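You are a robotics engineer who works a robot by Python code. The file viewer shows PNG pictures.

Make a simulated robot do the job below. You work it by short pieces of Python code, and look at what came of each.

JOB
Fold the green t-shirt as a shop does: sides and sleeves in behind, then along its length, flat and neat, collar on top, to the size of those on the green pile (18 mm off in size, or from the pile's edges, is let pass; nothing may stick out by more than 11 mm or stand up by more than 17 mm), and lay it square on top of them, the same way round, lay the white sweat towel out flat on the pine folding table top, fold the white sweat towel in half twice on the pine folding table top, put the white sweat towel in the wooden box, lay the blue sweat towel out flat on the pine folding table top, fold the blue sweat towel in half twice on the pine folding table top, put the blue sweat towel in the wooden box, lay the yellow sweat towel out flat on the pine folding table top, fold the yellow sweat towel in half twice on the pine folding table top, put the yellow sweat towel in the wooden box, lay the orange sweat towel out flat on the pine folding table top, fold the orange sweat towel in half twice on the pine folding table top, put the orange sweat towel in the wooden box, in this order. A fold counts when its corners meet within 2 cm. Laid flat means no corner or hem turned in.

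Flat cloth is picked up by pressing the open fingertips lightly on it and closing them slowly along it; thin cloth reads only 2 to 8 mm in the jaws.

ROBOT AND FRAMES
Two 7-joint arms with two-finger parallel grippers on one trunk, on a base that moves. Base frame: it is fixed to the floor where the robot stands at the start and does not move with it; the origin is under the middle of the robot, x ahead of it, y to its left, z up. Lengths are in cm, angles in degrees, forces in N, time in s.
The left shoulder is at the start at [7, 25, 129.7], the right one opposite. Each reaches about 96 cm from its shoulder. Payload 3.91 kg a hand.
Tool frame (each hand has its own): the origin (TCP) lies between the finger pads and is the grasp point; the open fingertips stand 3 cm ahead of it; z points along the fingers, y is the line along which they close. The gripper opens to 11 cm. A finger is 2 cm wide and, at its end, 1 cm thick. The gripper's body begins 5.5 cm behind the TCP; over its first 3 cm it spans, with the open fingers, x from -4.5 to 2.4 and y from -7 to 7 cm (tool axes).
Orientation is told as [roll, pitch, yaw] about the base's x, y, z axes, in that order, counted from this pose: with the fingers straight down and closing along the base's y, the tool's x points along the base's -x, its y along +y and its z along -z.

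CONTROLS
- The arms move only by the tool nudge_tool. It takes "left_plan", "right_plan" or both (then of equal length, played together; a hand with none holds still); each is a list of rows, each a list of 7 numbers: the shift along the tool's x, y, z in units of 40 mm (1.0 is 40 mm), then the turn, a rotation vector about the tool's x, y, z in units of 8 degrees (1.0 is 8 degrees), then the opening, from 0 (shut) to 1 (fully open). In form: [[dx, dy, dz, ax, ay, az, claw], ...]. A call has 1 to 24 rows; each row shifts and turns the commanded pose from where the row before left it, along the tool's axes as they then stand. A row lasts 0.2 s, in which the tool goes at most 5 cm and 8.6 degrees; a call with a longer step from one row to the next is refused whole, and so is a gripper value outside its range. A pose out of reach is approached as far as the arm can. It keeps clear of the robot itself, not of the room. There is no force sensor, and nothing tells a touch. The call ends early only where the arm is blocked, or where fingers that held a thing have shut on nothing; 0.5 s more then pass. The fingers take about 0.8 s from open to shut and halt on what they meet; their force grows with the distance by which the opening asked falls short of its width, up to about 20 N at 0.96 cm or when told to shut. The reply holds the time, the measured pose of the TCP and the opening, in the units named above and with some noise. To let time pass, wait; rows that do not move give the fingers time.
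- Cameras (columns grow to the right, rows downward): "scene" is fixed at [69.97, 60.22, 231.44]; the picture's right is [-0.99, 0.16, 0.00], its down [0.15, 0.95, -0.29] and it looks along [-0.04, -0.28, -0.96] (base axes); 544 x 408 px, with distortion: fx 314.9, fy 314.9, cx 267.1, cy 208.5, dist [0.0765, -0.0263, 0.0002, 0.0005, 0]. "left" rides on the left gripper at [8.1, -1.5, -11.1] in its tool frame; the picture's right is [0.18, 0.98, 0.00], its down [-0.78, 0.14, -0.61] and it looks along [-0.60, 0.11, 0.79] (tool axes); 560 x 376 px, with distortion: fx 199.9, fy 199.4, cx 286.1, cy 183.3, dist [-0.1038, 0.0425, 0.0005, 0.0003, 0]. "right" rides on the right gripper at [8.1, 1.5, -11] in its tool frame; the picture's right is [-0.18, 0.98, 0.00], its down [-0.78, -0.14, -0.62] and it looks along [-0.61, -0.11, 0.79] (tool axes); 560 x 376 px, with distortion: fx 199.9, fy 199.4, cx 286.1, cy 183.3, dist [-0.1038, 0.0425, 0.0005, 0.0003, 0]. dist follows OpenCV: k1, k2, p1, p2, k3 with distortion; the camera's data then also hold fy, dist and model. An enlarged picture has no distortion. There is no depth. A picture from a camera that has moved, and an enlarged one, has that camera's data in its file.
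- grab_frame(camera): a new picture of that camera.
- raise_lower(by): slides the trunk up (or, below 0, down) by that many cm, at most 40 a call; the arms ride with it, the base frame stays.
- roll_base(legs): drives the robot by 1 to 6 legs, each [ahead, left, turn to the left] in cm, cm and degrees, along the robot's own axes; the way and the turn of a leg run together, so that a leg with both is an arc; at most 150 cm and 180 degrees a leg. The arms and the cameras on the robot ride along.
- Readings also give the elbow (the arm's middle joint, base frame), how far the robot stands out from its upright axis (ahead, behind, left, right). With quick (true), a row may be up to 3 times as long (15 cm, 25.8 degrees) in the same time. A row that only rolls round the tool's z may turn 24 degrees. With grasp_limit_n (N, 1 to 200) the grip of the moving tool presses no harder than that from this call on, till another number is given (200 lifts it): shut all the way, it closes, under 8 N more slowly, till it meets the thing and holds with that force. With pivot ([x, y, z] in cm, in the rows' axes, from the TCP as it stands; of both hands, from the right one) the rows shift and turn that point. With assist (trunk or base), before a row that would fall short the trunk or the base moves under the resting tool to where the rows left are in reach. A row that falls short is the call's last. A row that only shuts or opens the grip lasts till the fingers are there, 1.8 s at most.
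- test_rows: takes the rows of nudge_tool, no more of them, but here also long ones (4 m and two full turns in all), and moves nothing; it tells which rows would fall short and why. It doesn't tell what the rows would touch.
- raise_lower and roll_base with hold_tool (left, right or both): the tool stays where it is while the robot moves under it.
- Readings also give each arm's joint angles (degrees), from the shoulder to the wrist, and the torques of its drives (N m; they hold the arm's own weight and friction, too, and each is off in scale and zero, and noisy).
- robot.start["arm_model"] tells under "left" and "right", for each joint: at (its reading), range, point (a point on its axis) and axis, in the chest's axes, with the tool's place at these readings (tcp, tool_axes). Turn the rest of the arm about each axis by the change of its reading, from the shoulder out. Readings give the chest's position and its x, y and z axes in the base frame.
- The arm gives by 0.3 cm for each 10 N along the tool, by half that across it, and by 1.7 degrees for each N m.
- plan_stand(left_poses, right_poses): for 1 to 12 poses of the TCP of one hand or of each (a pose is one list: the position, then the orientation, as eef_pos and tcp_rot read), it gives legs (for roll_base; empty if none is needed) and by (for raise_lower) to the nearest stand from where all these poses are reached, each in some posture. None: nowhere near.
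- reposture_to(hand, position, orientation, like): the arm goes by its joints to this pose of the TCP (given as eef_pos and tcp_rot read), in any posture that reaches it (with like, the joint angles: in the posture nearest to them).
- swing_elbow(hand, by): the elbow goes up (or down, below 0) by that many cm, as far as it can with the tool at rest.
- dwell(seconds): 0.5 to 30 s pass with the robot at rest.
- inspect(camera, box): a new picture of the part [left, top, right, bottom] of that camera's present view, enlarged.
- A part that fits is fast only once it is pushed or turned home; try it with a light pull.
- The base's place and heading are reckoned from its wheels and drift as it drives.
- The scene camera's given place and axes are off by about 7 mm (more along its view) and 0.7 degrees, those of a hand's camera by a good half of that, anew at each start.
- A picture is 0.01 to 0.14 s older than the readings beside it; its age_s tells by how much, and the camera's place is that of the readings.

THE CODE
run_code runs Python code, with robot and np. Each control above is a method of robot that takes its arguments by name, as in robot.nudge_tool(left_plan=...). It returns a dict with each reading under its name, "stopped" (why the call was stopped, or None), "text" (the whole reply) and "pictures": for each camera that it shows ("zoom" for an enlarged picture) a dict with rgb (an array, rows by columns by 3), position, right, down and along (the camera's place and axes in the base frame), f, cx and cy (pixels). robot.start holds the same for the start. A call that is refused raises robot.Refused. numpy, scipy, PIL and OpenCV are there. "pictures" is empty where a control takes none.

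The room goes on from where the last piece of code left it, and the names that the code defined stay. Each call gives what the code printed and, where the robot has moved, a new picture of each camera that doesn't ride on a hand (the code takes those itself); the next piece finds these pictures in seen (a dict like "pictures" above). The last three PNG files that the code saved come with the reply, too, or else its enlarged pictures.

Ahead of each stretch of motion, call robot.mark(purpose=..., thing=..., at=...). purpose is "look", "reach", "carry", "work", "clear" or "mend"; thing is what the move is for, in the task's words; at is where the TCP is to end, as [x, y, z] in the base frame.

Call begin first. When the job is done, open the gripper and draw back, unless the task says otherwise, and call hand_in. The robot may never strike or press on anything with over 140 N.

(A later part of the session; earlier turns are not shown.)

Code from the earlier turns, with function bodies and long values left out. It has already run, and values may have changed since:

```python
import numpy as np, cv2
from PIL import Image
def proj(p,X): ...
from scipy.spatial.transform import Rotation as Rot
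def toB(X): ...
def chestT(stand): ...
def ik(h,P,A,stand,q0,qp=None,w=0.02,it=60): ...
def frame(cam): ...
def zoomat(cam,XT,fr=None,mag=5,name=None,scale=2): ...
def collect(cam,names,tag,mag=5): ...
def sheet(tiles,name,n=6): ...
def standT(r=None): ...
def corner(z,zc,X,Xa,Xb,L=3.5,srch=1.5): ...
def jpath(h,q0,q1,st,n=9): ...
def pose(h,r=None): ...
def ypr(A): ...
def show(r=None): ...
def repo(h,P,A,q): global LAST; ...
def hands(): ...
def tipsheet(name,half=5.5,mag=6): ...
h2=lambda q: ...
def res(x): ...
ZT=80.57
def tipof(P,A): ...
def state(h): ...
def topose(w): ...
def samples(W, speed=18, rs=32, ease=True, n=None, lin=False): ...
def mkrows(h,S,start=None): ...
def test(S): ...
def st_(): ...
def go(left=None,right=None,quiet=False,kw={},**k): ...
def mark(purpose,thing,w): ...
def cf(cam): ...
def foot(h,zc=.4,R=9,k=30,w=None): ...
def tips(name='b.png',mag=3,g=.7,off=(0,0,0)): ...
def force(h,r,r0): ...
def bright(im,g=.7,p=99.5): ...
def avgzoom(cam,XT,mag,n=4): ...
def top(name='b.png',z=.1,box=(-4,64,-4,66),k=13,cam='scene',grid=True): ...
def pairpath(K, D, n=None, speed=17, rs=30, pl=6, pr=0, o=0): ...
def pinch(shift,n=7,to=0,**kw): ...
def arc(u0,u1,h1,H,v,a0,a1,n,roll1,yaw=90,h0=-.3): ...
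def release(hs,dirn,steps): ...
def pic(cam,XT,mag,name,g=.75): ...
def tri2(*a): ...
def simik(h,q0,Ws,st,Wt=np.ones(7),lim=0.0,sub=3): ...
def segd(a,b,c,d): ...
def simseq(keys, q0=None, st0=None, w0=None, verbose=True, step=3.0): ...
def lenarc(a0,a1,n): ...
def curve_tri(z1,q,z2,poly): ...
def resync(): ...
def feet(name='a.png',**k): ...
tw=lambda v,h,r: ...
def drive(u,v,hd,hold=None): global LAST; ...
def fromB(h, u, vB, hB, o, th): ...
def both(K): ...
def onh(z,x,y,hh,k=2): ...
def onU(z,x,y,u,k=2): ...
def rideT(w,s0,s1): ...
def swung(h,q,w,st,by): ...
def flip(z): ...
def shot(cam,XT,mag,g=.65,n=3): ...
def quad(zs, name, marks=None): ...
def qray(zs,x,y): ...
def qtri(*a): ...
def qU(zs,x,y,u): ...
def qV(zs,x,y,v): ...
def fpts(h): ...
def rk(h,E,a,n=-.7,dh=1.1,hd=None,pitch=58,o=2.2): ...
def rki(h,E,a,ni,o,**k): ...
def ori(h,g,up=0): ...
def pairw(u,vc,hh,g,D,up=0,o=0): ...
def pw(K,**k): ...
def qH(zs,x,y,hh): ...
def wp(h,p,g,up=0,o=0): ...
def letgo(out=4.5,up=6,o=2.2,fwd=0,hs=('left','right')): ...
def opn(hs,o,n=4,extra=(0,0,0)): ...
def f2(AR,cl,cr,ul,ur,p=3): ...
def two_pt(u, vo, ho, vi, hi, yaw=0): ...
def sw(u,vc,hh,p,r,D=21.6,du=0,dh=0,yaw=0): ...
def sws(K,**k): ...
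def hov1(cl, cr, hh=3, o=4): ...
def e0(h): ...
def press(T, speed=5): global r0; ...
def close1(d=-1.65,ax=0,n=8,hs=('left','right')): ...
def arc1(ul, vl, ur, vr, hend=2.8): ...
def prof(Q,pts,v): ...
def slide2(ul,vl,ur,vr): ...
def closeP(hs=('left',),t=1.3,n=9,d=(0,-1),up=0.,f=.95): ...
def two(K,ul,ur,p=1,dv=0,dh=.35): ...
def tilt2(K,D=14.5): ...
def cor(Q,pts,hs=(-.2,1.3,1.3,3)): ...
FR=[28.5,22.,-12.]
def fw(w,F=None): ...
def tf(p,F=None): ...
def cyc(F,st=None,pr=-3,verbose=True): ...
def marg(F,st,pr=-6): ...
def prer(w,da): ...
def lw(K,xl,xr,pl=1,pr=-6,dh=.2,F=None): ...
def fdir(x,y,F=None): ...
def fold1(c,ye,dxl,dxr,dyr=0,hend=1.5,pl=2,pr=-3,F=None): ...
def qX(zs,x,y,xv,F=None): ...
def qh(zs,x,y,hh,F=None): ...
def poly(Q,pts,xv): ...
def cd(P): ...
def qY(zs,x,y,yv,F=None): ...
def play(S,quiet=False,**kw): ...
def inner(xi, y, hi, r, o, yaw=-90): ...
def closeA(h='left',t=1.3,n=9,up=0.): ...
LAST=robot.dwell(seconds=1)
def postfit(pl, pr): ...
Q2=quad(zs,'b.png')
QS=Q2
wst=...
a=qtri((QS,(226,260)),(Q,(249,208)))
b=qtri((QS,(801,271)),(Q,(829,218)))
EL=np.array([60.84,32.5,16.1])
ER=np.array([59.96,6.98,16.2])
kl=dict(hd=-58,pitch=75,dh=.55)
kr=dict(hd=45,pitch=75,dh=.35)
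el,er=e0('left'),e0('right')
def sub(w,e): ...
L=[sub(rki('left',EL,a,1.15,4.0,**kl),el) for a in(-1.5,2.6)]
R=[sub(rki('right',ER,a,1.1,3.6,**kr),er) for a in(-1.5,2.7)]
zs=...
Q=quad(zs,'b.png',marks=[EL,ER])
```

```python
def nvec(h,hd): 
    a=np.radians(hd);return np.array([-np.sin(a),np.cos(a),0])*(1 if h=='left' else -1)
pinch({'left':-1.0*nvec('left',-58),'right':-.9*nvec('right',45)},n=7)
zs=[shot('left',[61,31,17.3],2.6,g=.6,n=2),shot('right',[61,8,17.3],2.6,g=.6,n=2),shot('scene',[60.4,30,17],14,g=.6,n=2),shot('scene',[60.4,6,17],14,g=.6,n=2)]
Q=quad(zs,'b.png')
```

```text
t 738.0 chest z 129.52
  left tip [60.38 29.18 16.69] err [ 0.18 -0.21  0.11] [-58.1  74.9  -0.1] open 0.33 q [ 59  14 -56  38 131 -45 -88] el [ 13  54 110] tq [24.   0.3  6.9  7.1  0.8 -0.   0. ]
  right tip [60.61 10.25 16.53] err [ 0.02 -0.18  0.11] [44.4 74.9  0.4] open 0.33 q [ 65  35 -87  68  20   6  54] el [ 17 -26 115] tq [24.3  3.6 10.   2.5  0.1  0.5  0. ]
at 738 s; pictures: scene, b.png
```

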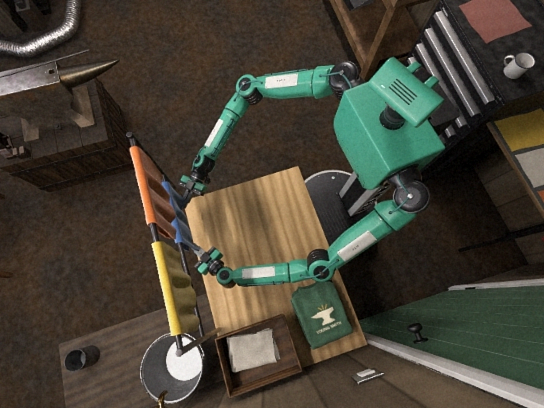

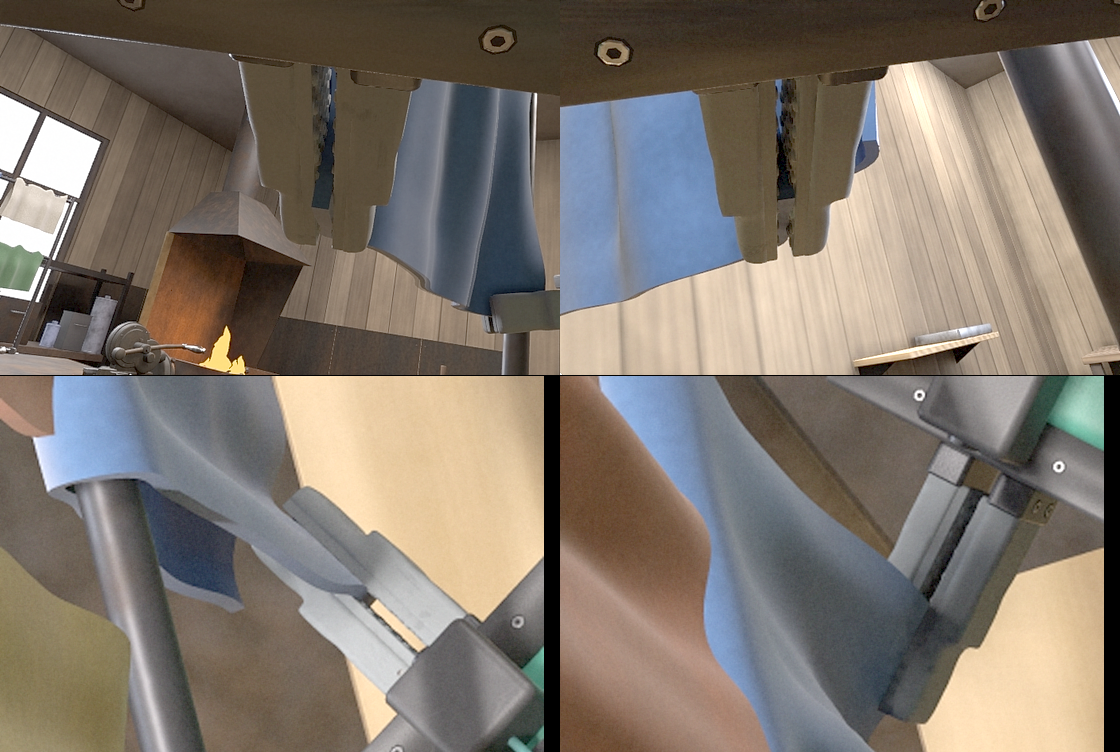

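```python
def oriG(h,g,psi=0,hd=48,pitch=75):
    A=topose(np.array([0,0,0,-hd if h=='left' else hd,pitch,0,0.]))[1]
    return list(ypr(Rot.from_euler('z',psi,degrees=True).as_matrix()@Rot.from_euler('y',g,degrees=True).as_matrix()@A))
def pairG(u,v,hh,g,D,psi=0,hl=48,hr=48,du=0):
    a=np.radians(psi);n=np.array([-np.sin(a),np.cos(a)])*D/2
    return [u+n[0],v+n[1],hh,*oriG('left',g,psi,hl),0],[u-n[0]+du,v-n[1],hh,*oriG('right',g,psi,hr),0]
def seqG(K):
    W=[pairG(*k) for k in K];L=np.array([w[0] for w in W]);R=np.array([w[1] for w in W])
    for A in(L,R): A[:,3]=np.degrees(np.unwrap(np.radians(A[:,3])))
    return L,R
FR[:]=[27,21.5,-15]
KP=[(54,20,19,3,19.8,0,53,45),(46,20,29,18,20.1,0,48,46),(40,20,44,35,20.2),(37,20,57,45,20.2),(36,20,65,48,20.2)]
def fk_(x,hh,g,D): p=fw([x,0,0]);return (p[0],p[1],hh,g,D,FR[2])
KH=[(42,18,55,50,20.2,-8),fk_(23.2,44,50,20.2)]
KD=[fk_(22.5,41,52,20.2),fk_(19,36.5,57,20.2),fk_(.75,18,72,20.2),fk_(-14.25,4,80,20.2),fk_(-19.75,1.3,82,20.2)]
L,R=seqG(KP+KH+KD)
q,wst=simseq([('p%d'%i,a,b,None) for i,(a,b) in enumerate(zip(L,R))]);print(L.round(0)[:,:6]);print(wst)
```

```text
p0       err  0.0 gap  52 Lelv  63 L [ 56  29 -66  67 125 -28 -66] [  8  63 110] R [ 63  43 -85  85  21  -4  54] [ 14 -31 116]
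p1       err  0.0 gap  51 Lelv  71 L [ 86  43 -99  94 110 -16 -11] [  8  71 127] R [  96   50 -113  105   47  -11   59] [ 14 -35 131]
p2       err  0.0 gap  51 Lelv  72 L [105  46 -99 100 119 -38   8] [  5  72 137] R [ 123   51 -120  110  117  -26   20] [ 10 -36 143]
p3       err  0.0 gap  52 Lelv  72 L [116  43 -94  93 131 -57  16] [  5  70 143] R [ 132   50 -112  102  133  -47   23] [  8 -35 147]
p4       err  0.0 gap  52 Lelv  70 L [121  39 -91  85 136 -66  19] [  5  68 146] R [ 136   46 -108   94  139  -57   25] [  8 -33 150]
p5       err  0.0 gap  52 Lelv  68 L [109  31 -91  72 138 -68   2] [ 11  64 141] R [ 131   49 -115   99  132  -47   29] [  9 -34 147]
p6       err  0.0 gap  52 Lelv  63 L [ 98  16 -91  46 139 -75 -18] [ 17  55 135] R [ 122   48 -121   96  125  -35   29] [ 12 -34 144]
p7       err  0.0 gap  52 Lelv  56 L [ 96  17 -91  48 138 -74 -17] [ 17  56 134] R [ 120   48 -122   98  125  -33   30] [ 12 -34 143]
p8       err  0.0 gap  52 Lelv  59 L [ 94  22 -93  57 138 -72 -14] [ 16  59 132] R [ 118   49 -125  103  125  -30   33] [ 12 -34 141]
p9       err  0.0 gap  52 Lelv  69 L [  83   40 -103   88  134  -60   -6] [  9  69 125] R [ 105   47 -137  122   72   -9   87] [ 15 -33 136]
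p10      err  0.0 gap  52 Lelv  73 L [  71   48 -111   99  128  -50   -9] [  3  73 120] R [  58   50 -111  124   30  -22  108] [ 10 -35 114]
p11      err  0.0 gap  52 Lelv  75 L [  68   52 -114  103  125  -47  -10] [  1  75 119] R [  47   48 -107  125   21  -26  112] [  7 -34 110]
[[ 54.  30.  19. -45.  73.  -8.]
 [ 46.  30.  29. -23.  60. -27.]
 [ 40.  30.  44. -15.  44. -36.]
 [ 37.  30.  57. -13.  34. -39.]
 [ 36.  30.  65. -13.  31. -40.]
 [ 43.  28.  55. -21.  29. -41.]
 [ 52.  25.  44. -28.  29. -41.]
 [ 51.  25.  41. -27.  27. -41.]
 [ 48.  26.  36. -27.  22. -42.]
 [ 30.  31.  18. -26.   8. -45.]
 [ 16.  35.   4. -26.  -0. -47.]
 [ 11.  36.   1. -26.  -2. -47.]]
0.014263357677941851
at 738 s; pictures: none, as the robot has not moved
```

```python
L,R=seqG(KP)
mark('carry','blue sweat towel',seqG(KD)[0][-1])
go(left=L,right=R,speed=17,rs=30)
zs=[shot('scene',[44,20,45],3,g=.7,n=1)];Q=quad(zs,'b.png')
```

```text
t 744.2 chest z 129.46
  left tip [35.93 30.01 65.17] err [-0.07 -0.08  0.16] [-13.3  31.5 -40.3] open 0.33 q [127  39 -99  86 142 -63  15] el [  3  68 149] tq [17.7 -2.9 10.3 -5.2  0.   0.9  0.2]
  right tip [35.9   9.82 65.1 ] err [-0.11 -0.08  0.1 ] [13.  31.4 40.2] open 0.31 q [ 98  42 -51  95 106 -83  42] el [ 17 -30 135] tq [20.4 -0.1  9.3 -1.5 -0.   0.7  0.1]
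at 745 s; pictures: scene, b.png
```

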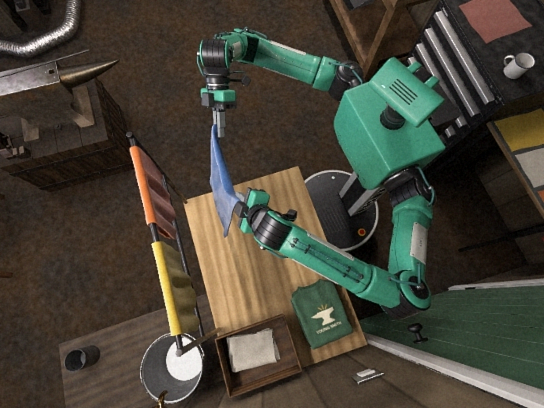

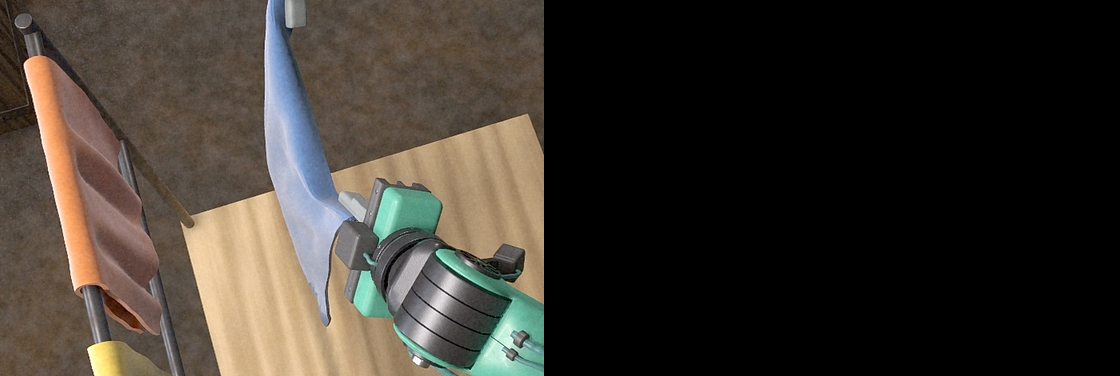

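```python
L,R=seqG(KH+KD);q,wst=simseq([('p%d'%i,a,b,None) for i,(a,b) in enumerate(zip(L,R))]);assert wst<1
L,R=seqG(KH)
go(left=L,right=R,speed=11,rs=20);LAST=robot.dwell(seconds=1.5)
zs=[shot('scene',[50,16,22],4,g=.7,n=1),shot('left',[50,16,22],1,g=.7,n=1),shot('right',[50,16,22],1,g=.7,n=1)];Q=quad(zs,'b.png')
```

```text
p0       err  0.0 gap  52 Lelv  67 L [113  31 -98  72 144 -66  -1] [ 10  64 143] R [ 88  46 -55  99  99 -75  44] [ 16 -32 130]
p1       err  0.0 gap  52 Lelv  62 L [100  16 -97  46 145 -74 -20] [ 17  55 136] R [ 78  48 -59  96  90 -65  42] [ 15 -33 125]
p2       err  0.0 gap  52 Lelv  56 L [ 98  17 -98  48 145 -73 -20] [ 17  56 135] R [ 76  49 -60  98  90 -63  42] [ 14 -34 124]
p3       err  0.0 gap  52 Lelv  59 L [  97   22 -100   57  144  -70  -16] [ 16  59 134] R [ 71  51 -61 103  91 -61  46] [ 13 -35 122]
p4       err  0.0 gap  52 Lelv  69 L [  88   39 -110   88  139  -57  -10] [  9  69 128] R [ 50  56 -70 122  75 -45  65] [  7 -38 115]
p5       err  0.0 gap  52 Lelv  73 L [  76   47 -119   99  133  -47  -13] [  4  73 122] R [ 30  51 -78 124  49 -35  77] [  1 -36 107]
p6       err  0.0 gap  52 Lelv  74 L [  73   50 -122  103  131  -44  -14] [  2  74 121] R [ 22  49 -78 125  40 -35  82] [ -2 -35 104]
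t 752.2 chest z 129.52
  left tip [52.04 25.02 44.18] err [ 0.02 -0.23  0.18] [-28.   29.5 -40.6] open 0.33 q [ 98  17 -90  48 138 -74 -17] el [ 17  56 135] tq [24.6  0.2  9.2 -1.   0.6  0.4  0. ]
  right tip [46.66  5.56 44.06] err [-0.14 -0.19  0.06] [-2.3 29.3 40.8] open 0.31 q [ 79  49 -59  97  91 -65  42] el [ 14 -34 125] tq [22.3  2.  10.9  0.7  0.2  0.7  0.1]
at 754 s; pictures: scene, b.png
```

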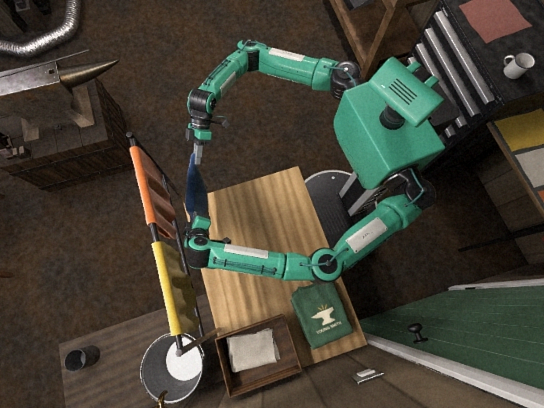

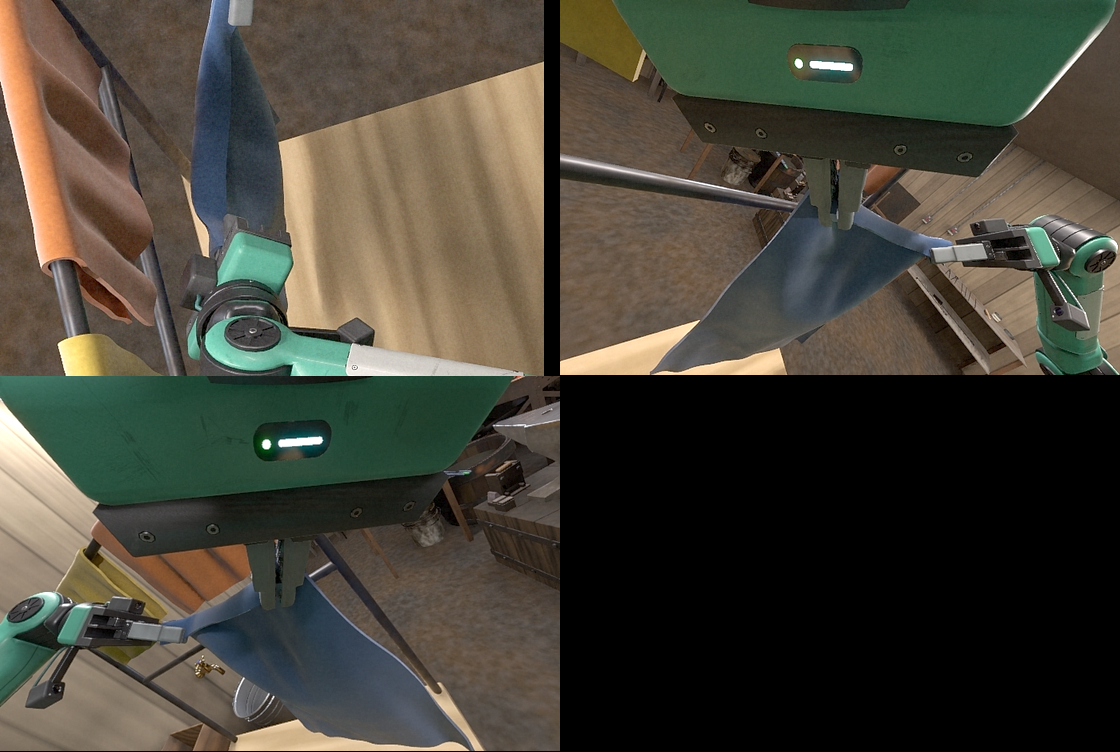

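```python
print(qtri((Q,(652,372)),(Q,(292,725))),qtri((Q,(803,343)),(Q,(472,751))))
L,R=seqG(KD)
go(left=L,right=R,speed=15,rs=20)
zs=[shot('left',fw([-8,4,0]),1,g=.7,n=1),shot('right',fw([-8,-4,0]),1,g=.7,n=1)];Q=quad(zs,'b.png');top('a.png',z=0,box=(-2,56,-2,46),k=14);
```

```text
(array([53.23, 28.55, 13.37]), array([0.04, 0.04])) (array([48.09,  1.23,  8.39]), array([0.2, 0.2]))
t 759.4 chest z 129.43
  left tip [10.77 36.31  1.27] err [ 0.23 -0.06 -0.03] [-26.4  -1.7 -47.5] open 0.33 q [  68   52 -113  103  125  -47  -10] el [  1  75 119] tq [14.3  4.1  8.5  4.1  0.4 -0.2  0.2]
  right tip [ 5.32 16.98  1.33] err [-0.    0.12  0.02] [-4.1 -1.9 47.6] open 0.31 q [ 22  49 -77 125  40 -35  81] el [ -2 -35 104] tq [7.6 7.2 5.  8.3 0.3 0.6 0.1]
at 759 s; pictures: scene, b.png, a.png
```

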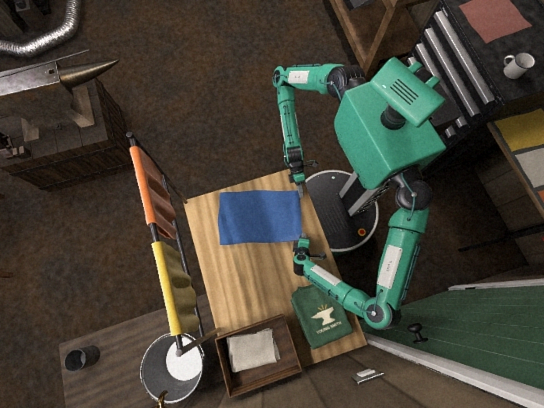

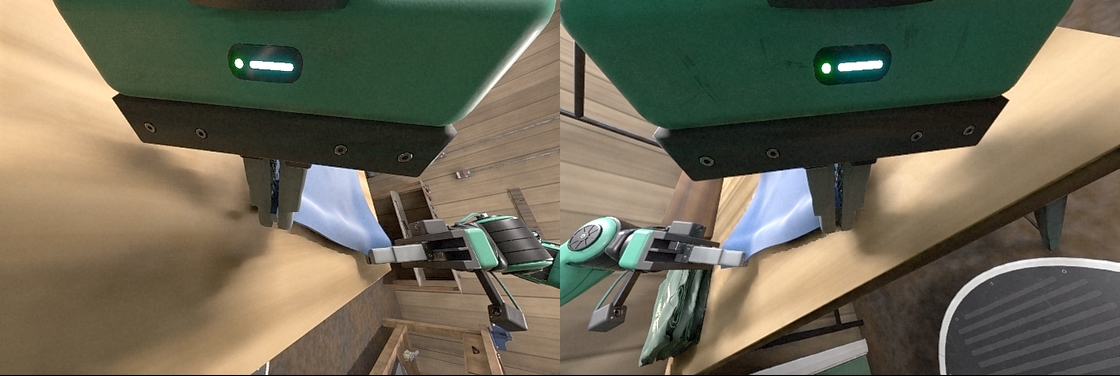

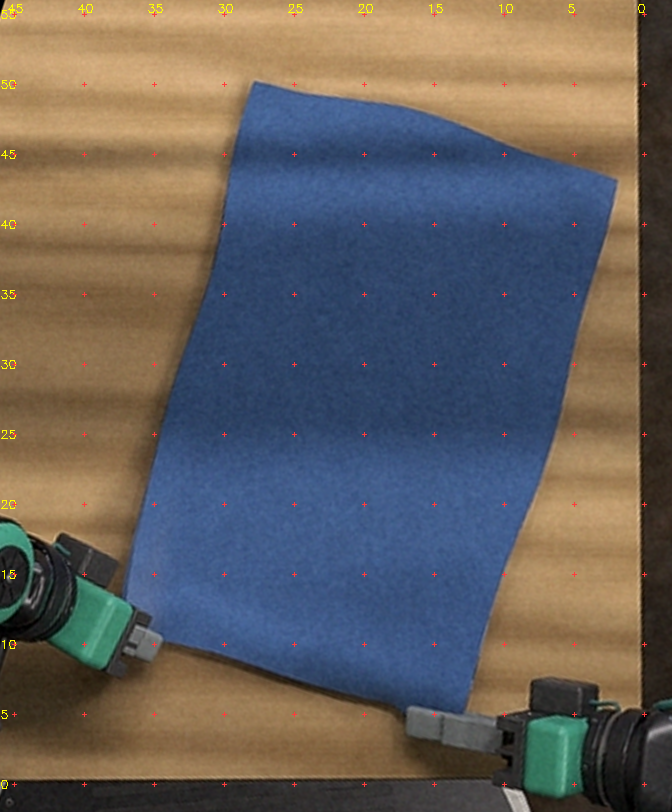

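```python
print(tf([50.2,28]),tf([43.1,2.0]),tf([46.5,29]))
mark('clear','blue sweat towel',fw([-19,15,5,0,2,-35,2.6]))
play(letgo(out=4.4,up=4.5,o=2.6,fwd=1.5),quiet=True)
top('a.png',z=0,box=(-2,56,-2,46),k=14);print([np.r_[tf(state(h)),state(h)[3:].round(0)] for h in('left','right')])
```

```text
[20.73 12.28] [ 20.6  -14.67] [16.89 12.29]
[array([-17.56,  15.27,   6.76, -26.  ,  -2.  , -47.  ,   3.  ]), array([-17.56, -14.49,   6.76,  -4.  ,  -2.  ,  47.  ,   3.  ])]
at 762 s; pictures: scene, a.png
```

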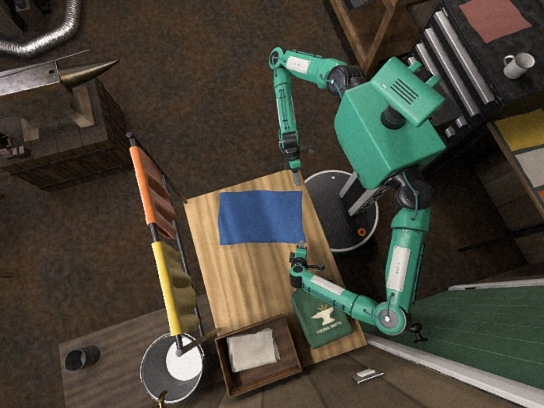

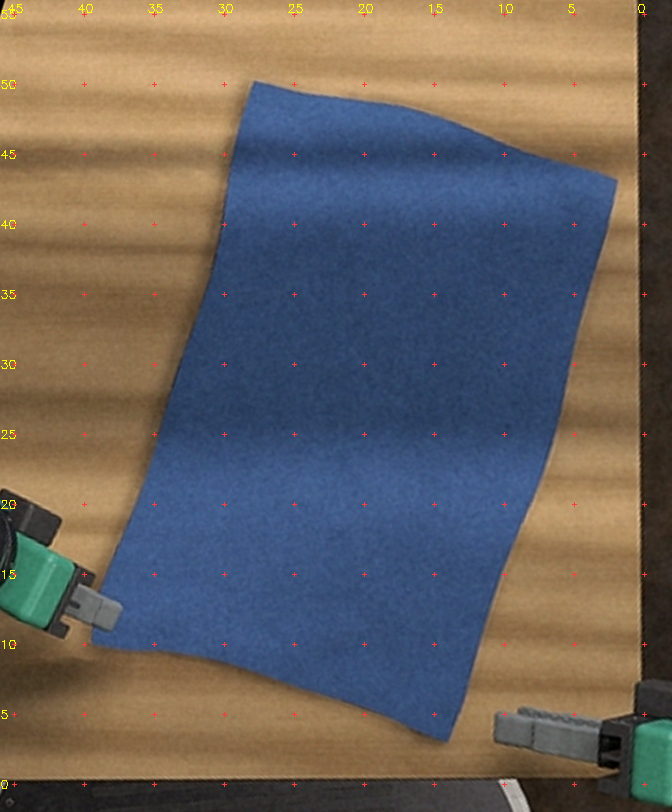

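```python
CS={k:tf(p) for k,p in dict(nl=[10,39.5],nr=[3,14.1],fl=[50.2,28],fr=[43.1,2.0]).items()};print(CS)
L=[fw([-17.6,14.5,7.5,-7,0,-34,3]),fw([-17.6,12.6,6.5,-2,1,-14,3.6]),fw([-17.6,11.55,3.6,0,2,-3,4])]
R=[fw([-6,-9,10,7,1,33,3]),fw([11,4,9,2,4,9,3.6]),fw([18.2,10.65,3.7,0,4,-3,4])]
S=samples({'left':L,'right':R},speed=15,rs=25);t=test(S);print(t[:400])
if 'every row' in t:
    mark('reach','blue sweat towel',L[-1]);play(S);feet('a.png',zc=0)
```

```text
{'nl': array([-21.08,  12.99]), 'nr': array([-21.27, -13.36]), 'fl': array([20.73, 12.28]), 'fr': array([ 20.6 , -14.67])}
left 18 rows, max step 1.0 3.2
right 18 rows, max step 3.1 3.5
every row is in reach
t 766.4 chest z 129.51
  left tip [13.18 37.19  3.6 ] err [ 0.19 -0.01 -0.  ] [-15.5   2.1  -3.2] open 3.89 q [  85   40 -126  123   61  -57   71] el [  8  70 125] tq [15.8  1.1  8.4  4.7 -0.1  0.1  0.1]
  right tip [47.37 27.01  3.79] err [ 0.03 -0.07  0.09] [-15.1   4.1  -2.8] open 3.81 q [ 67  -7 -79  35  61 -79  64] el [ 20   3 115] tq [26.3 -3.9  5.9  3.4  0.  -0.   0. ]
at 766 s; pictures: scene, a.png
```

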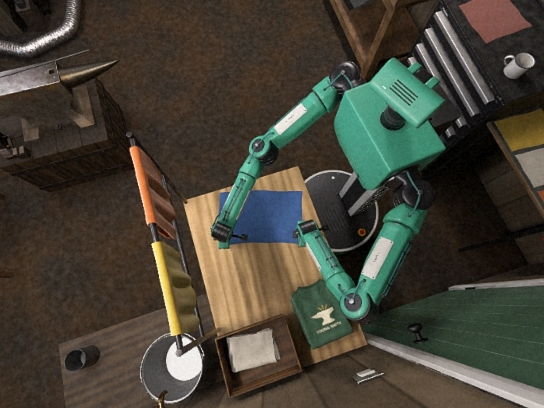

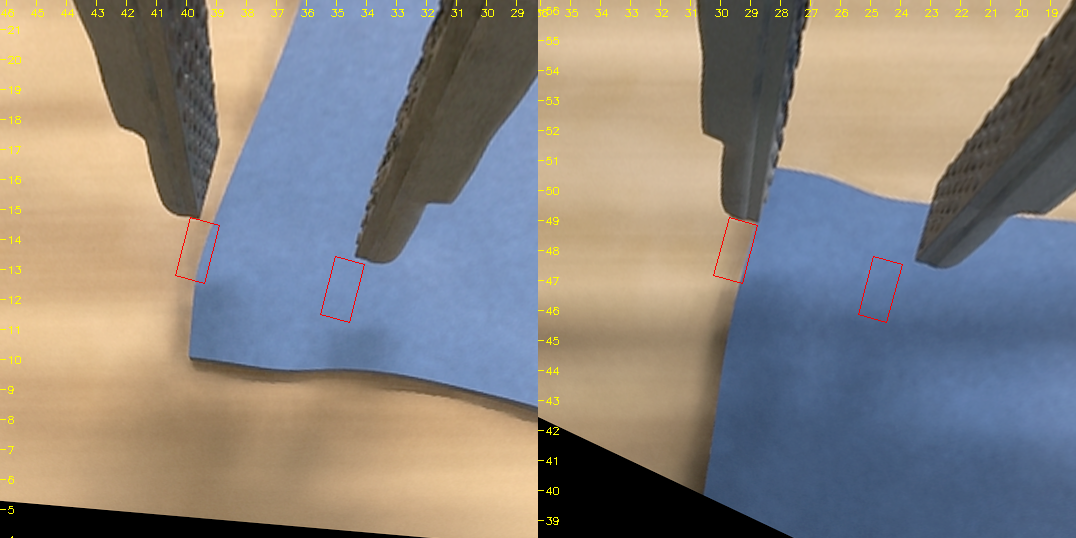

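```python
mark('work','blue sweat towel',fw([-18.6,-9.6,1.5,0,2,36,0]))
press({'left':fw([-17.7,12.0,-.24,0,2,-3,4]),'right':fw([17.9,10.8,-.33,0,3,-3,4])})
closeP(('left','right'),t=.35,n=9,d=fdir(0,-1),up=.1,f=.92)
zs=[shot('left',fw([-18.5,10,1]),2.8,g=.7,n=1),shot('right',fw([18,9,1]),2.8,g=.8,n=1)]
Q=quad(zs,'b.png');print([tf(state(h)) for h in('left','right')])
```

```text
{'left': (8.0, [13.02, 37.55, -0.13]), 'right': (2.0, [47.14, 27.38, -0.43])}
{'left': (0.68, 6.3), 'right': (0.64, 1.8)}
[array([-17.89,  10.28,  -0.27]), array([17.86,  9.18, -0.45])]
at 776 s; pictures: scene, b.png
```

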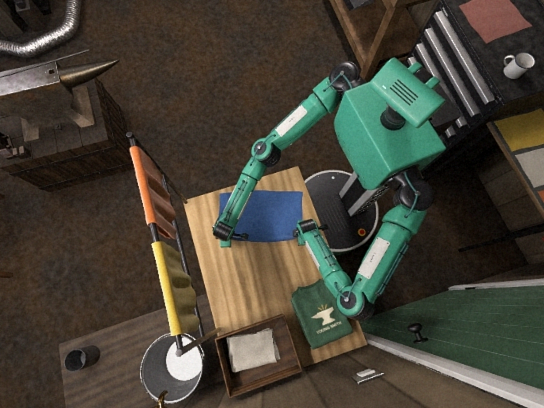

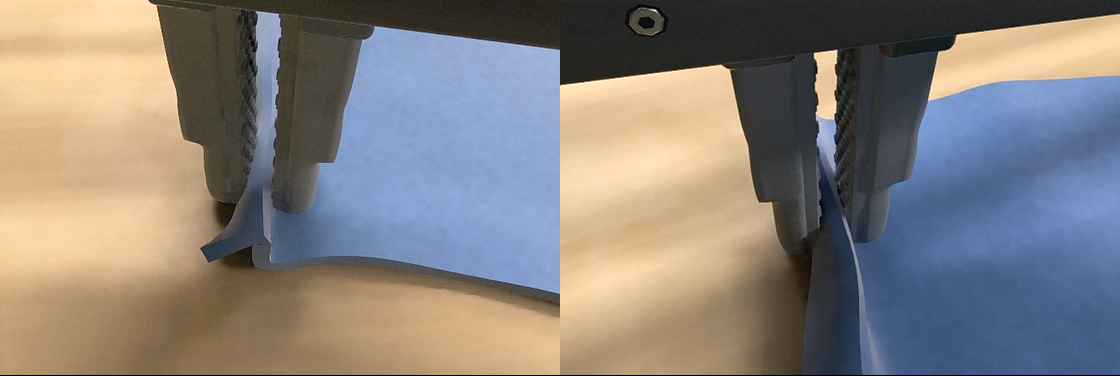

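```python
def fold1(ye,dx,short=1.0,F=None):
    W={}
    for h,p in(('left',2),('right',3)):
        a=tf(state(h),F);e=ye[h];c=(a[1]+e)/2
        W[h]=[fw([a[0]+dx[h]*k,y,hh+(.1 if h=='right' else 0),0,p,r,0],F) for y,hh,r,k in((a[1]-.6,2.2,-2,0),(c+5.5,5.8,3,.2),(c+.8,7.0,13,.5),(c-3.8,5.2,26,.8),(e+short+1.6,3.1,34,.97),(e+short,1.9,36,1))]
    return W
YE={'left':-9.5,'right':-10.8}
W=fold1(YE,{'left':-1.2,'right':-1.1})
S=samples(W,speed=10,rs=20);t=test(S);assert 'every row' in t,t
play(S,quiet=True)
def ftop(name,z=1.0,box=(-26,26,-18,8),k=20,F=None):
    # top view in the towel's frame: x to the left (far), y down
    F=F or FR;c=fw([(box[0]+box[1])/2,(box[2]+box[3])/2,z],F);zs=[]
    xs=np.arange(box[1],box[0],-1/k);ys=np.arange(box[2],box[3],1/k);X,Y=np.meshgrid(xs,ys);a=np.radians(F[2])
    P=toB(np.stack([F[0]+X.ravel()*np.cos(a)-Y.ravel()*np.sin(a),F[1]+X.ravel()*np.sin(a)+Y.ravel()*np.cos(a),np.full(X.size,ZT+z)],1))
    zz=shot('scene',c,min(8,235/(box[1]-box[0])),g=.7,n=3);q=proj(zz,P).astype(np.float32).reshape(*X.shape,2)
    im=cv2.remap(zz['show'],q[...,0],q[...,1],cv2.INTER_CUBIC);st=2 if k>=20 else 4
    for x in range(int(np.ceil(box[0]/st))*st,int(box[1])+1,st):
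        cv2.putText(im,str(x),(int((box[1]-x)*k)-8,10),0,.35,(255,255,0),1)
        for y in range(int(np.ceil(box[2]/st))*st,int(box[3])+1,st): cv2.circle(im,(int(round((box[1]-x)*k)),int(round((y-box[2])*k))),1,(255,40,40),-1)
    for y in range(int(np.ceil(box[2]/st))*st,int(box[3])+1,st): cv2.putText(im,str(y),(0,int((y-box[2])*k)+4),0,.35,(255,255,0),1)
    Image.fromarray(im).save(name)
ftop('a.png',z=.7)
zs=[shot('left',fw([-22,-7,1]),2.2,g=.7,n=1),shot('right',fw([17,-7,1]),1.8,g=.8,n=1)];Q=quad(zs,'b.png')
```

```text
left 16 rows, max step 2.2 4.2
right 16 rows, max step 2.2 4.2
at 780 s; pictures: scene, a.png, b.png
```

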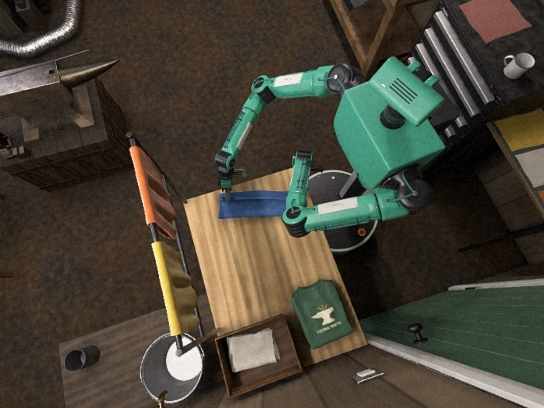

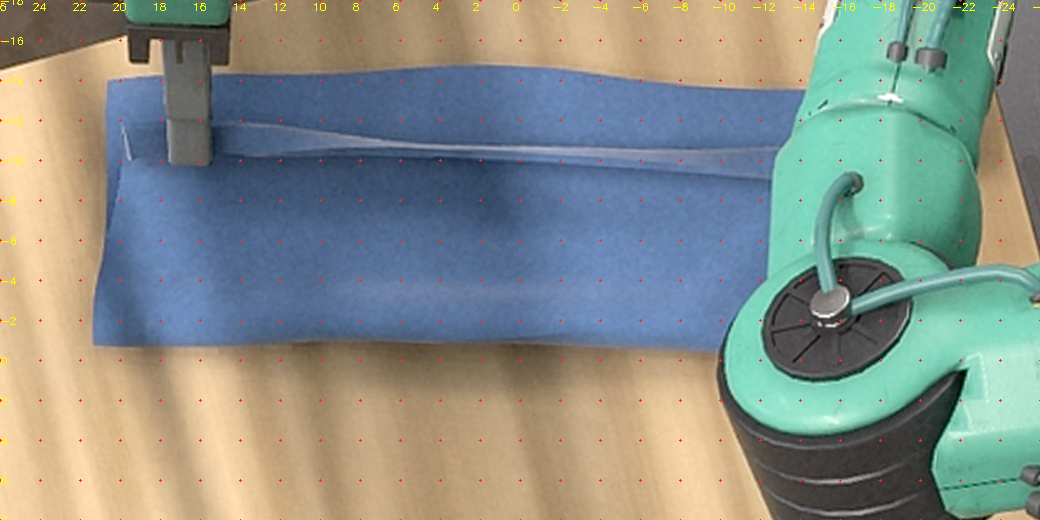

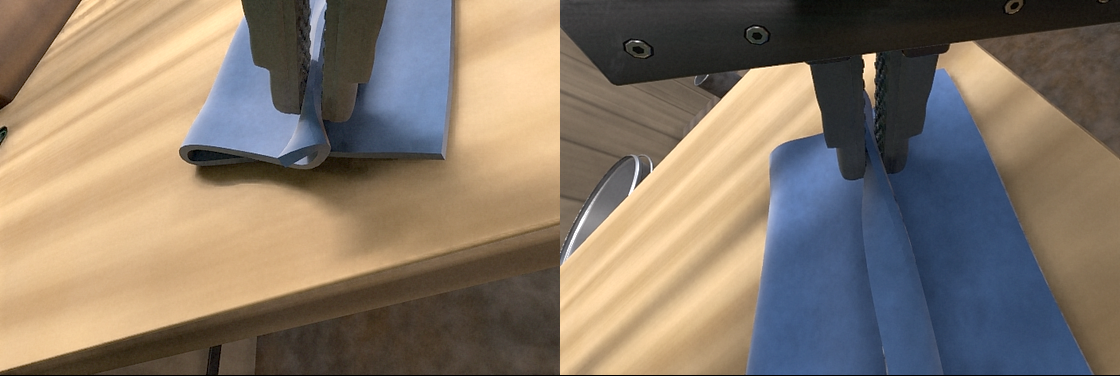

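```python
ap=qh(Q,179,152,.7);bc=qh(Q,442,157,-.2);print(ap,bc,'target apex',bc[1]+26.35/2-.5,'advance',2*(ap[1]-(bc[1]+26.35/2-.5)))
```

```text
[-20.06   0.81   0.7 ] [-21.14 -12.88  -0.2 ] target apex -0.20500000000000007 advance 2.0300000000000002
at 780 s; pictures: none, as the robot has not moved
```

```python
def finish1(adv):
    W={}
    for h,p in(('left',2),('right',3)):
        a=tf(state(h));W[h]=[fw([a[0],a[1]-adv[h],1.45+(.1 if h=='right' else 0),0,p,36,0])]
    go(**W,speed=3,quiet=True);play(opn(('left','right'),3.2),quiet=True)
    a=tf(state('left'));b=tf(state('right'))
    L=[fw([a[0],a[1]-d,a[2]+dh,0,2,r,o]) for d,dh,r,o in((.8,-.05,36,3.1),(3,-.25,36,2.6),(5,-.1,34,2.4),(6,2.5,26,2.6),(5,6,15,3))]
    R=[fw([b[0],b[1]-d,b[2]+dh,y,3,r,o]) for d,dh,y,r,o in((.8,-.05,0,36,3.1),(3,-.1,0,36,2.6),(5.5,.1,0,35,2.4),(6.8,2.7,5,28,2.6),(5.5,5.5,20,18,3))]
    go(left=L,right=R,speed=7,rs=22,quiet=True)
finish1({'left':1.0,'right':1.1})
R=[fw([18,-10,7,55,2,10,3.5]),fw([18.6,-7.6,4,90,1,3,3.8])]
mark('reach','blue sweat towel',R[-1]);go(right=R,speed=8,rs=30)
ftop('a.png',z=.3)
zs=[shot('left',fw([-21.5,-8,1]),2.4,g=.7,n=2),shot('right',fw([20,-9,1]),1.8,g=.8,n=2),shot('left',fw([-21.5,-13,.5]),6,g=.7,n=2),shot('right',fw([20.5,-14,.5]),4.5,g=.8,n=2)];Q=quad(zs,'b.png')
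```

```text
t 788.7 chest z 129.59
  left tip [ 5.09 13.45  8.2 ] err [0.04 0.01 0.  ] [-15.4   2.   14.9] open 3.04 q [  74   -5 -112  114   68  -94  103] el [ 18  41 118] tq [15.  -2.4 10.   4.3 -0.1 -0.3  0.1]
  right tip [42.99  9.37  4.05] err [-0.01  0.01  0.04] [74.9  1.3  3.1] open 3.61 q [ 65  24 -83  70  73 -80 -24] el [ 20 -19 114] tq [25.8  0.7  9.4  2.7  0.2  0.   0.1]
at 789 s; pictures: scene, a.png, b.png
```

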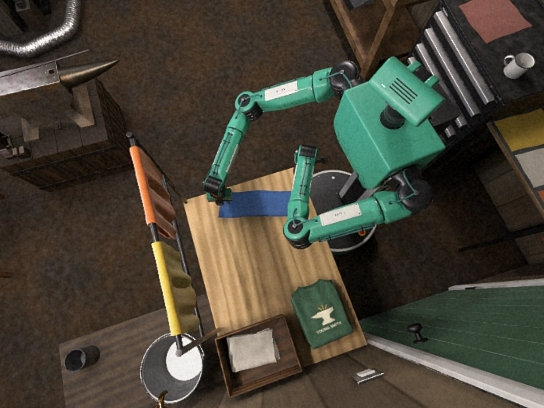

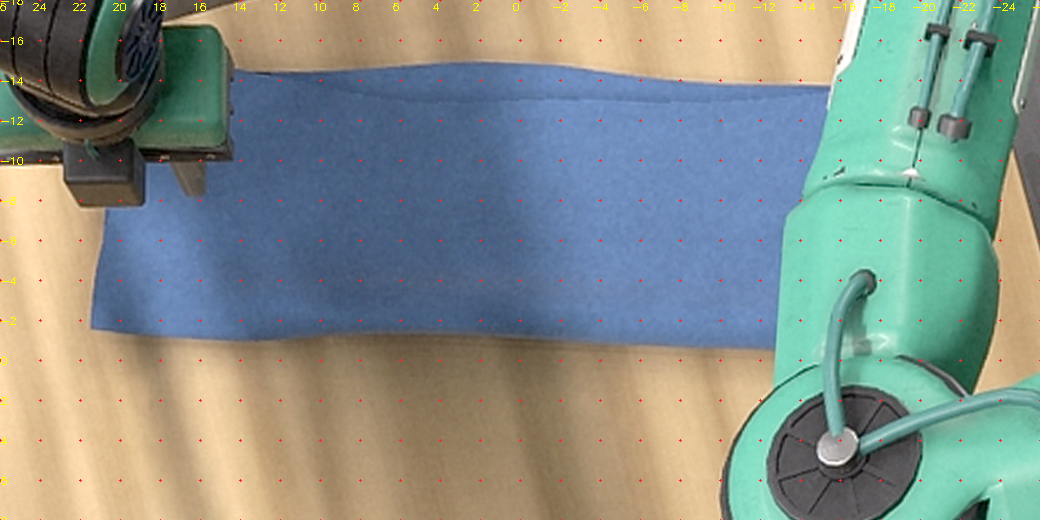

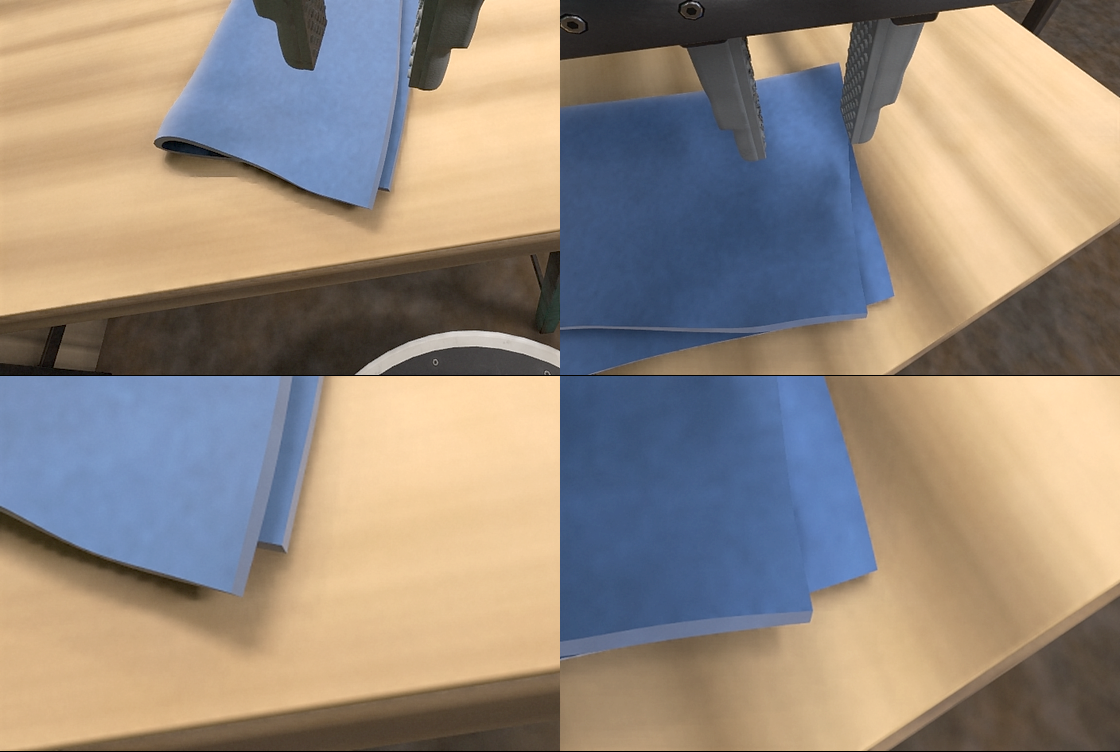

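```python
print('near: bottom',qh(Q,285,549,-.2),'top',qh(Q,240,594,.3),qh(Q,240,594,.7),'nose end',qh(Q,155,141,1.2),'top hem mid',qh(Q,280,177,.5))
print('far: bottom',qh(Q,876,570,-.2),'top',qh(Q,811,616,.4),'nose end',qh(Q,839,64,1.2),'hem mid bottom',qh(Q,857,170,-.2),'top',qh(Q,848,170,.5))
Image.fromarray(foot('right',zc=0,R=9)).save('a.png')
```

```text
near: bottom [-21.16 -12.99  -0.2 ] top [-22.19 -12.4    0.3 ] [-22.29 -12.52   0.7 ] nose end [-20.5   -0.07   1.2 ] top hem mid [-21.38  -7.67   0.5 ]
far: bottom [ 21.31 -14.32  -0.2 ] top [ 19.85 -14.82   0.4 ] nose end [22.   -1.39  1.2 ] hem mid bottom [21.36 -8.21 -0.2 ] top [20.76 -8.4   0.5 ]
at 789 s; pictures: a.png
```

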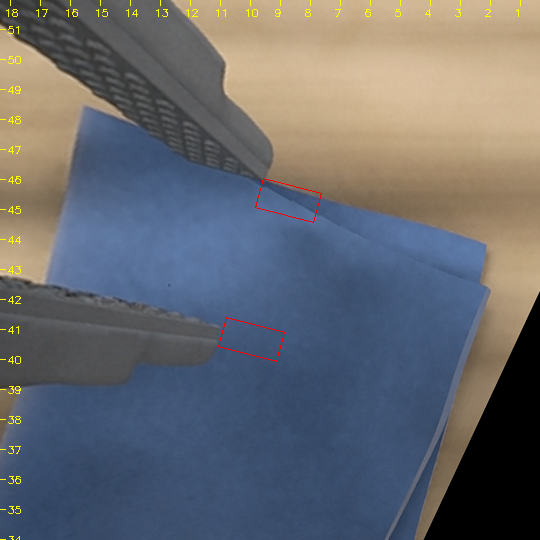

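```python
def fold2(xe,ye,dyaw,short=1.0):
    a=tf(state('right'));c=(a[0]+xe)/2;dy=ye-a[1]
    R=[fw([x,a[1]+dy*k,hh,90+dyaw*k,1,r,0]) for x,hh,r,k in((a[0]-.5,2.5,3,0),(a[0]-4.6,8.3,0,.1),(c+6,12.6,-8,.35),(c-.6,13.3,-17,.6),(c-8.7,8.6,-28,.85),(xe+short+2.6,4.4,-33,1),(xe+short,2.6,-33,1))]
    L=[fw([-19,-12,9,-10,3,14,3.2]),fw([-18.6,-4,11,-35,6,12,3.4]),fw([-18.3,3,12,-60,9,11,3.6]),fw([-18,8,12,-78,12,10,3.8]),fw([-18,10,11.5,-88,14,10,4]),fw([-18,10,11,-90,14,10,4]),fw([-18,10,11,-90,14,10,4])]
    return dict(left=L,right=R)
mark('work','blue sweat towel',fw([-18.7,-7.1,2,93,1,-33,0]))
press({'right':fw([19.65,-8.1,-.33,90,1,3,3.8])})
closeP(('right',),t=.7,n=9,d=fdir(-1,0),up=.1,f=.92)
zs=[shot('right',fw([18,-11,1]),2.2,g=.8,n=1)];print(tf(state('right')))
assert LAST['right_opening']>.6
S=samples(fold2(-18.7,-7.1,3.5),speed=11,rs=30);t=test(S);assert 'every row' in t,t
play(S)
zs+=[shot('right',fw([-17,-10,2]),1.5,g=.8,n=1)];Q=quad(zs,'b.png');ftop('a.png',z=1.2,box=(-26,4,-18,4),k=30)
```

```text
{'right': (6.0, [43.83, 8.71, -0.12])}
{'right': (0.81, 9.8)}
[18.24 -8.11 -0.4 ]
left 25 rows, max step 2.3 6.8
right 25 rows, max step 2.5 3.1
t 804.6 chest z 129.56
  left tip [12.39 35.85 11.01] err [0.19 0.05 0.  ] [-105.2   14.3   10.1] open 3.94 q [  90   51 -124  133   61  -49  -19] el [  3  75 129] tq [13.5 -0.6  8.3  3.7 -0.2  0.4  0.1]
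  right tip [ 8.05 19.3   2.57] err [-0.02  0.1  -0.04] [ 78.1   0.9 -33.2] open 0.62 q [  52   10 -112  120   18 -111   42] el [ 15 -10 105] tq [13.3 -2.3  7.3  6.2 -0.2 -0.3  0.1]
at 805 s; pictures: scene, b.png, a.png
```

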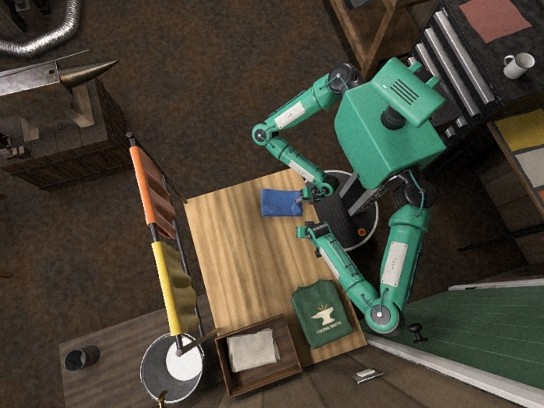

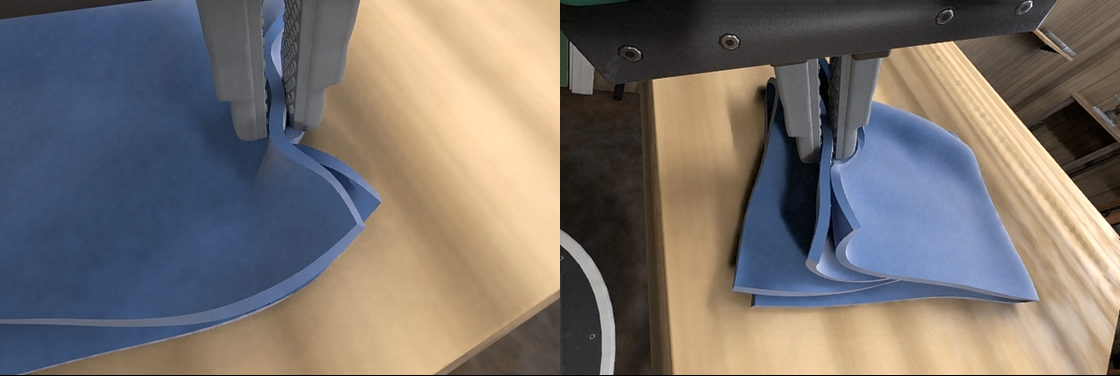

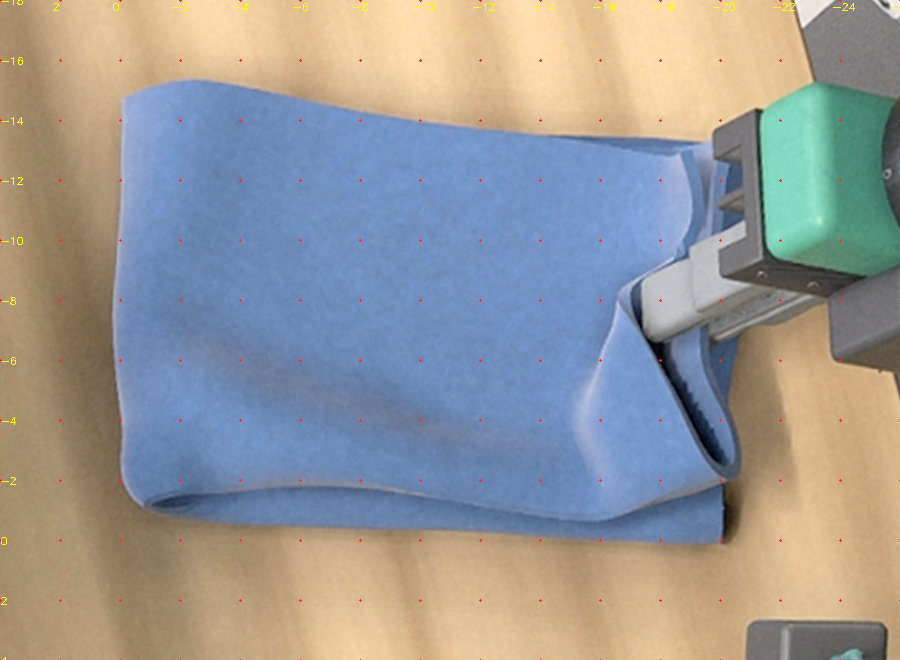

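```python
def finish2(adv,dy=0):
    a=tf(state('right'));yw=state('right')[3]-FR[2]
    go(right=[fw([a[0]-adv,a[1]+dy,2.05,yw,1,-33,0])],speed=3,quiet=True);play(opn(('right',),3.4),quiet=True)
    a=tf(state('right'))
    R=[fw([a[0]-d,a[1]-e,a[2]+dh,yw,1,-r,o]) for d,e,dh,r,o in((.8,0,0,33,3.3),(3.2,0,-.25,32,2.6),(5.6,0,-.2,30,2.3),(6.8,.5,2.3,25,2.4),(5.3,4,6,15,2.8))]
    go(right=R,speed=7,rs=20,quiet=True)
mark('clear','blue sweat towel',fw([-23,-11,8,90,1,-15,3]))
finish2(1.3,.2)
zs=[shot('right',fw([-19,-9,1]),1.7,g=.8,n=2),shot('right',fw([-21.5,-13.5,1]),5,g=.8,n=2)];Q=quad(zs,'b.png');ftop('a.png',z=1.2,box=(-26,4,-18,4),k=30)
```

```text
!! t: 809.5
left_eef_pos: [48.6, 33.8, 94.36]
left_tcp_rot: [10.1, -14.3, -97.1]
left_opening: 3.94
left_joint angles: [90.0, 50.8, -123.8, 132.9, 60.4, -49.0, -19.2]
left_joint torques: [13.9, 0.2, 8.09, 4.5, -0.11, 0.49, 0.01]
left_elbow: [34.5, 70.2, 128.52]
right_eef_pos: [39.15, 16.36, 89.34]
right_tcp_rot: [-23.0, -1.1, 86.5]
right_opening: 2.55
right_joint angles: [52.2, 6.7, -110.1, 127.4, 30.0, -113.0, 48.5]
right_joint torques: [13.03, -4.19, 7.3, 6.09, -0.1, -0.21, 0.03]
right_elbow: [58.3, -9.08, 104.61]
right hand out of reach, approached as far as the arm can: row 9 (row 9: the arm would meet the robot's body; short by 0.4 cm and 1.0 degrees)
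right joints allow a turn about the to
t 809.5 chest z 129.55
  left tip [12.3  35.79 10.93] err [ 0.1  -0.01 -0.08] [-105.2   14.3   10.1] open 3.94 q [  90   51 -124  133   60  -49  -19] el [  3  75 129] tq [13.9  0.2  8.1  4.5 -0.1  0.5  0. ]
  right tip [ 1.34 20.51  6.01] err [0. 0. 0.] [ 78.4   1.1 -23. ] open 2.55 q [  52    7 -110  127   30 -113   48] el [ 16  -7 105] tq [13.  -4.2  7.3  6.1 -0.1 -0.2  0. ]
Traceback (most recent call last):
  File "code302", line 9, in <module>
    finish2(1.3,.2)
    ~~~~~~~^^^^^^^^
  File "code302", line 7, in finish2
    go(right=R,speed=7,rs=20,quiet=True)
    ~~^^^^^^^^^^^^^^^^^^^^^^^^^^^^^^^^^^
  File "code19", line 57, in go
    return play(samples(W,**k),quiet,**kw)
  File "code270", line 4, in play
    if not _play0(S,quiet,**kw): raise RuntimeError('move stopped')
                                 ^^^^^^^^^^^^^^^^^^^^^^^^^^^^^^^^^^
RuntimeError: move stopped
at 810 s; pictures: scene
```

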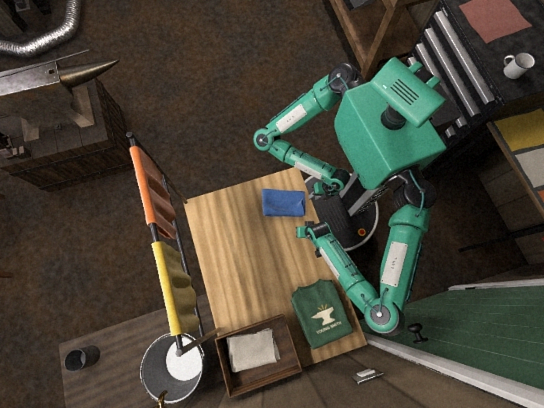

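```python
zs=[shot('right',fw([-17,-8,1]),1.5,g=.8,n=2),shot('right',fw([-21.5,-13.5,1]),5,g=.8,n=2),shot('left',fw([-18,-3,1.5]),3,g=.8,n=2)];Q=quad(zs,'b.png');ftop('a.png',z=1.2,box=(-26,4,-18,4),k=30)
```

```text
at 810 s; pictures: b.png, a.png
```

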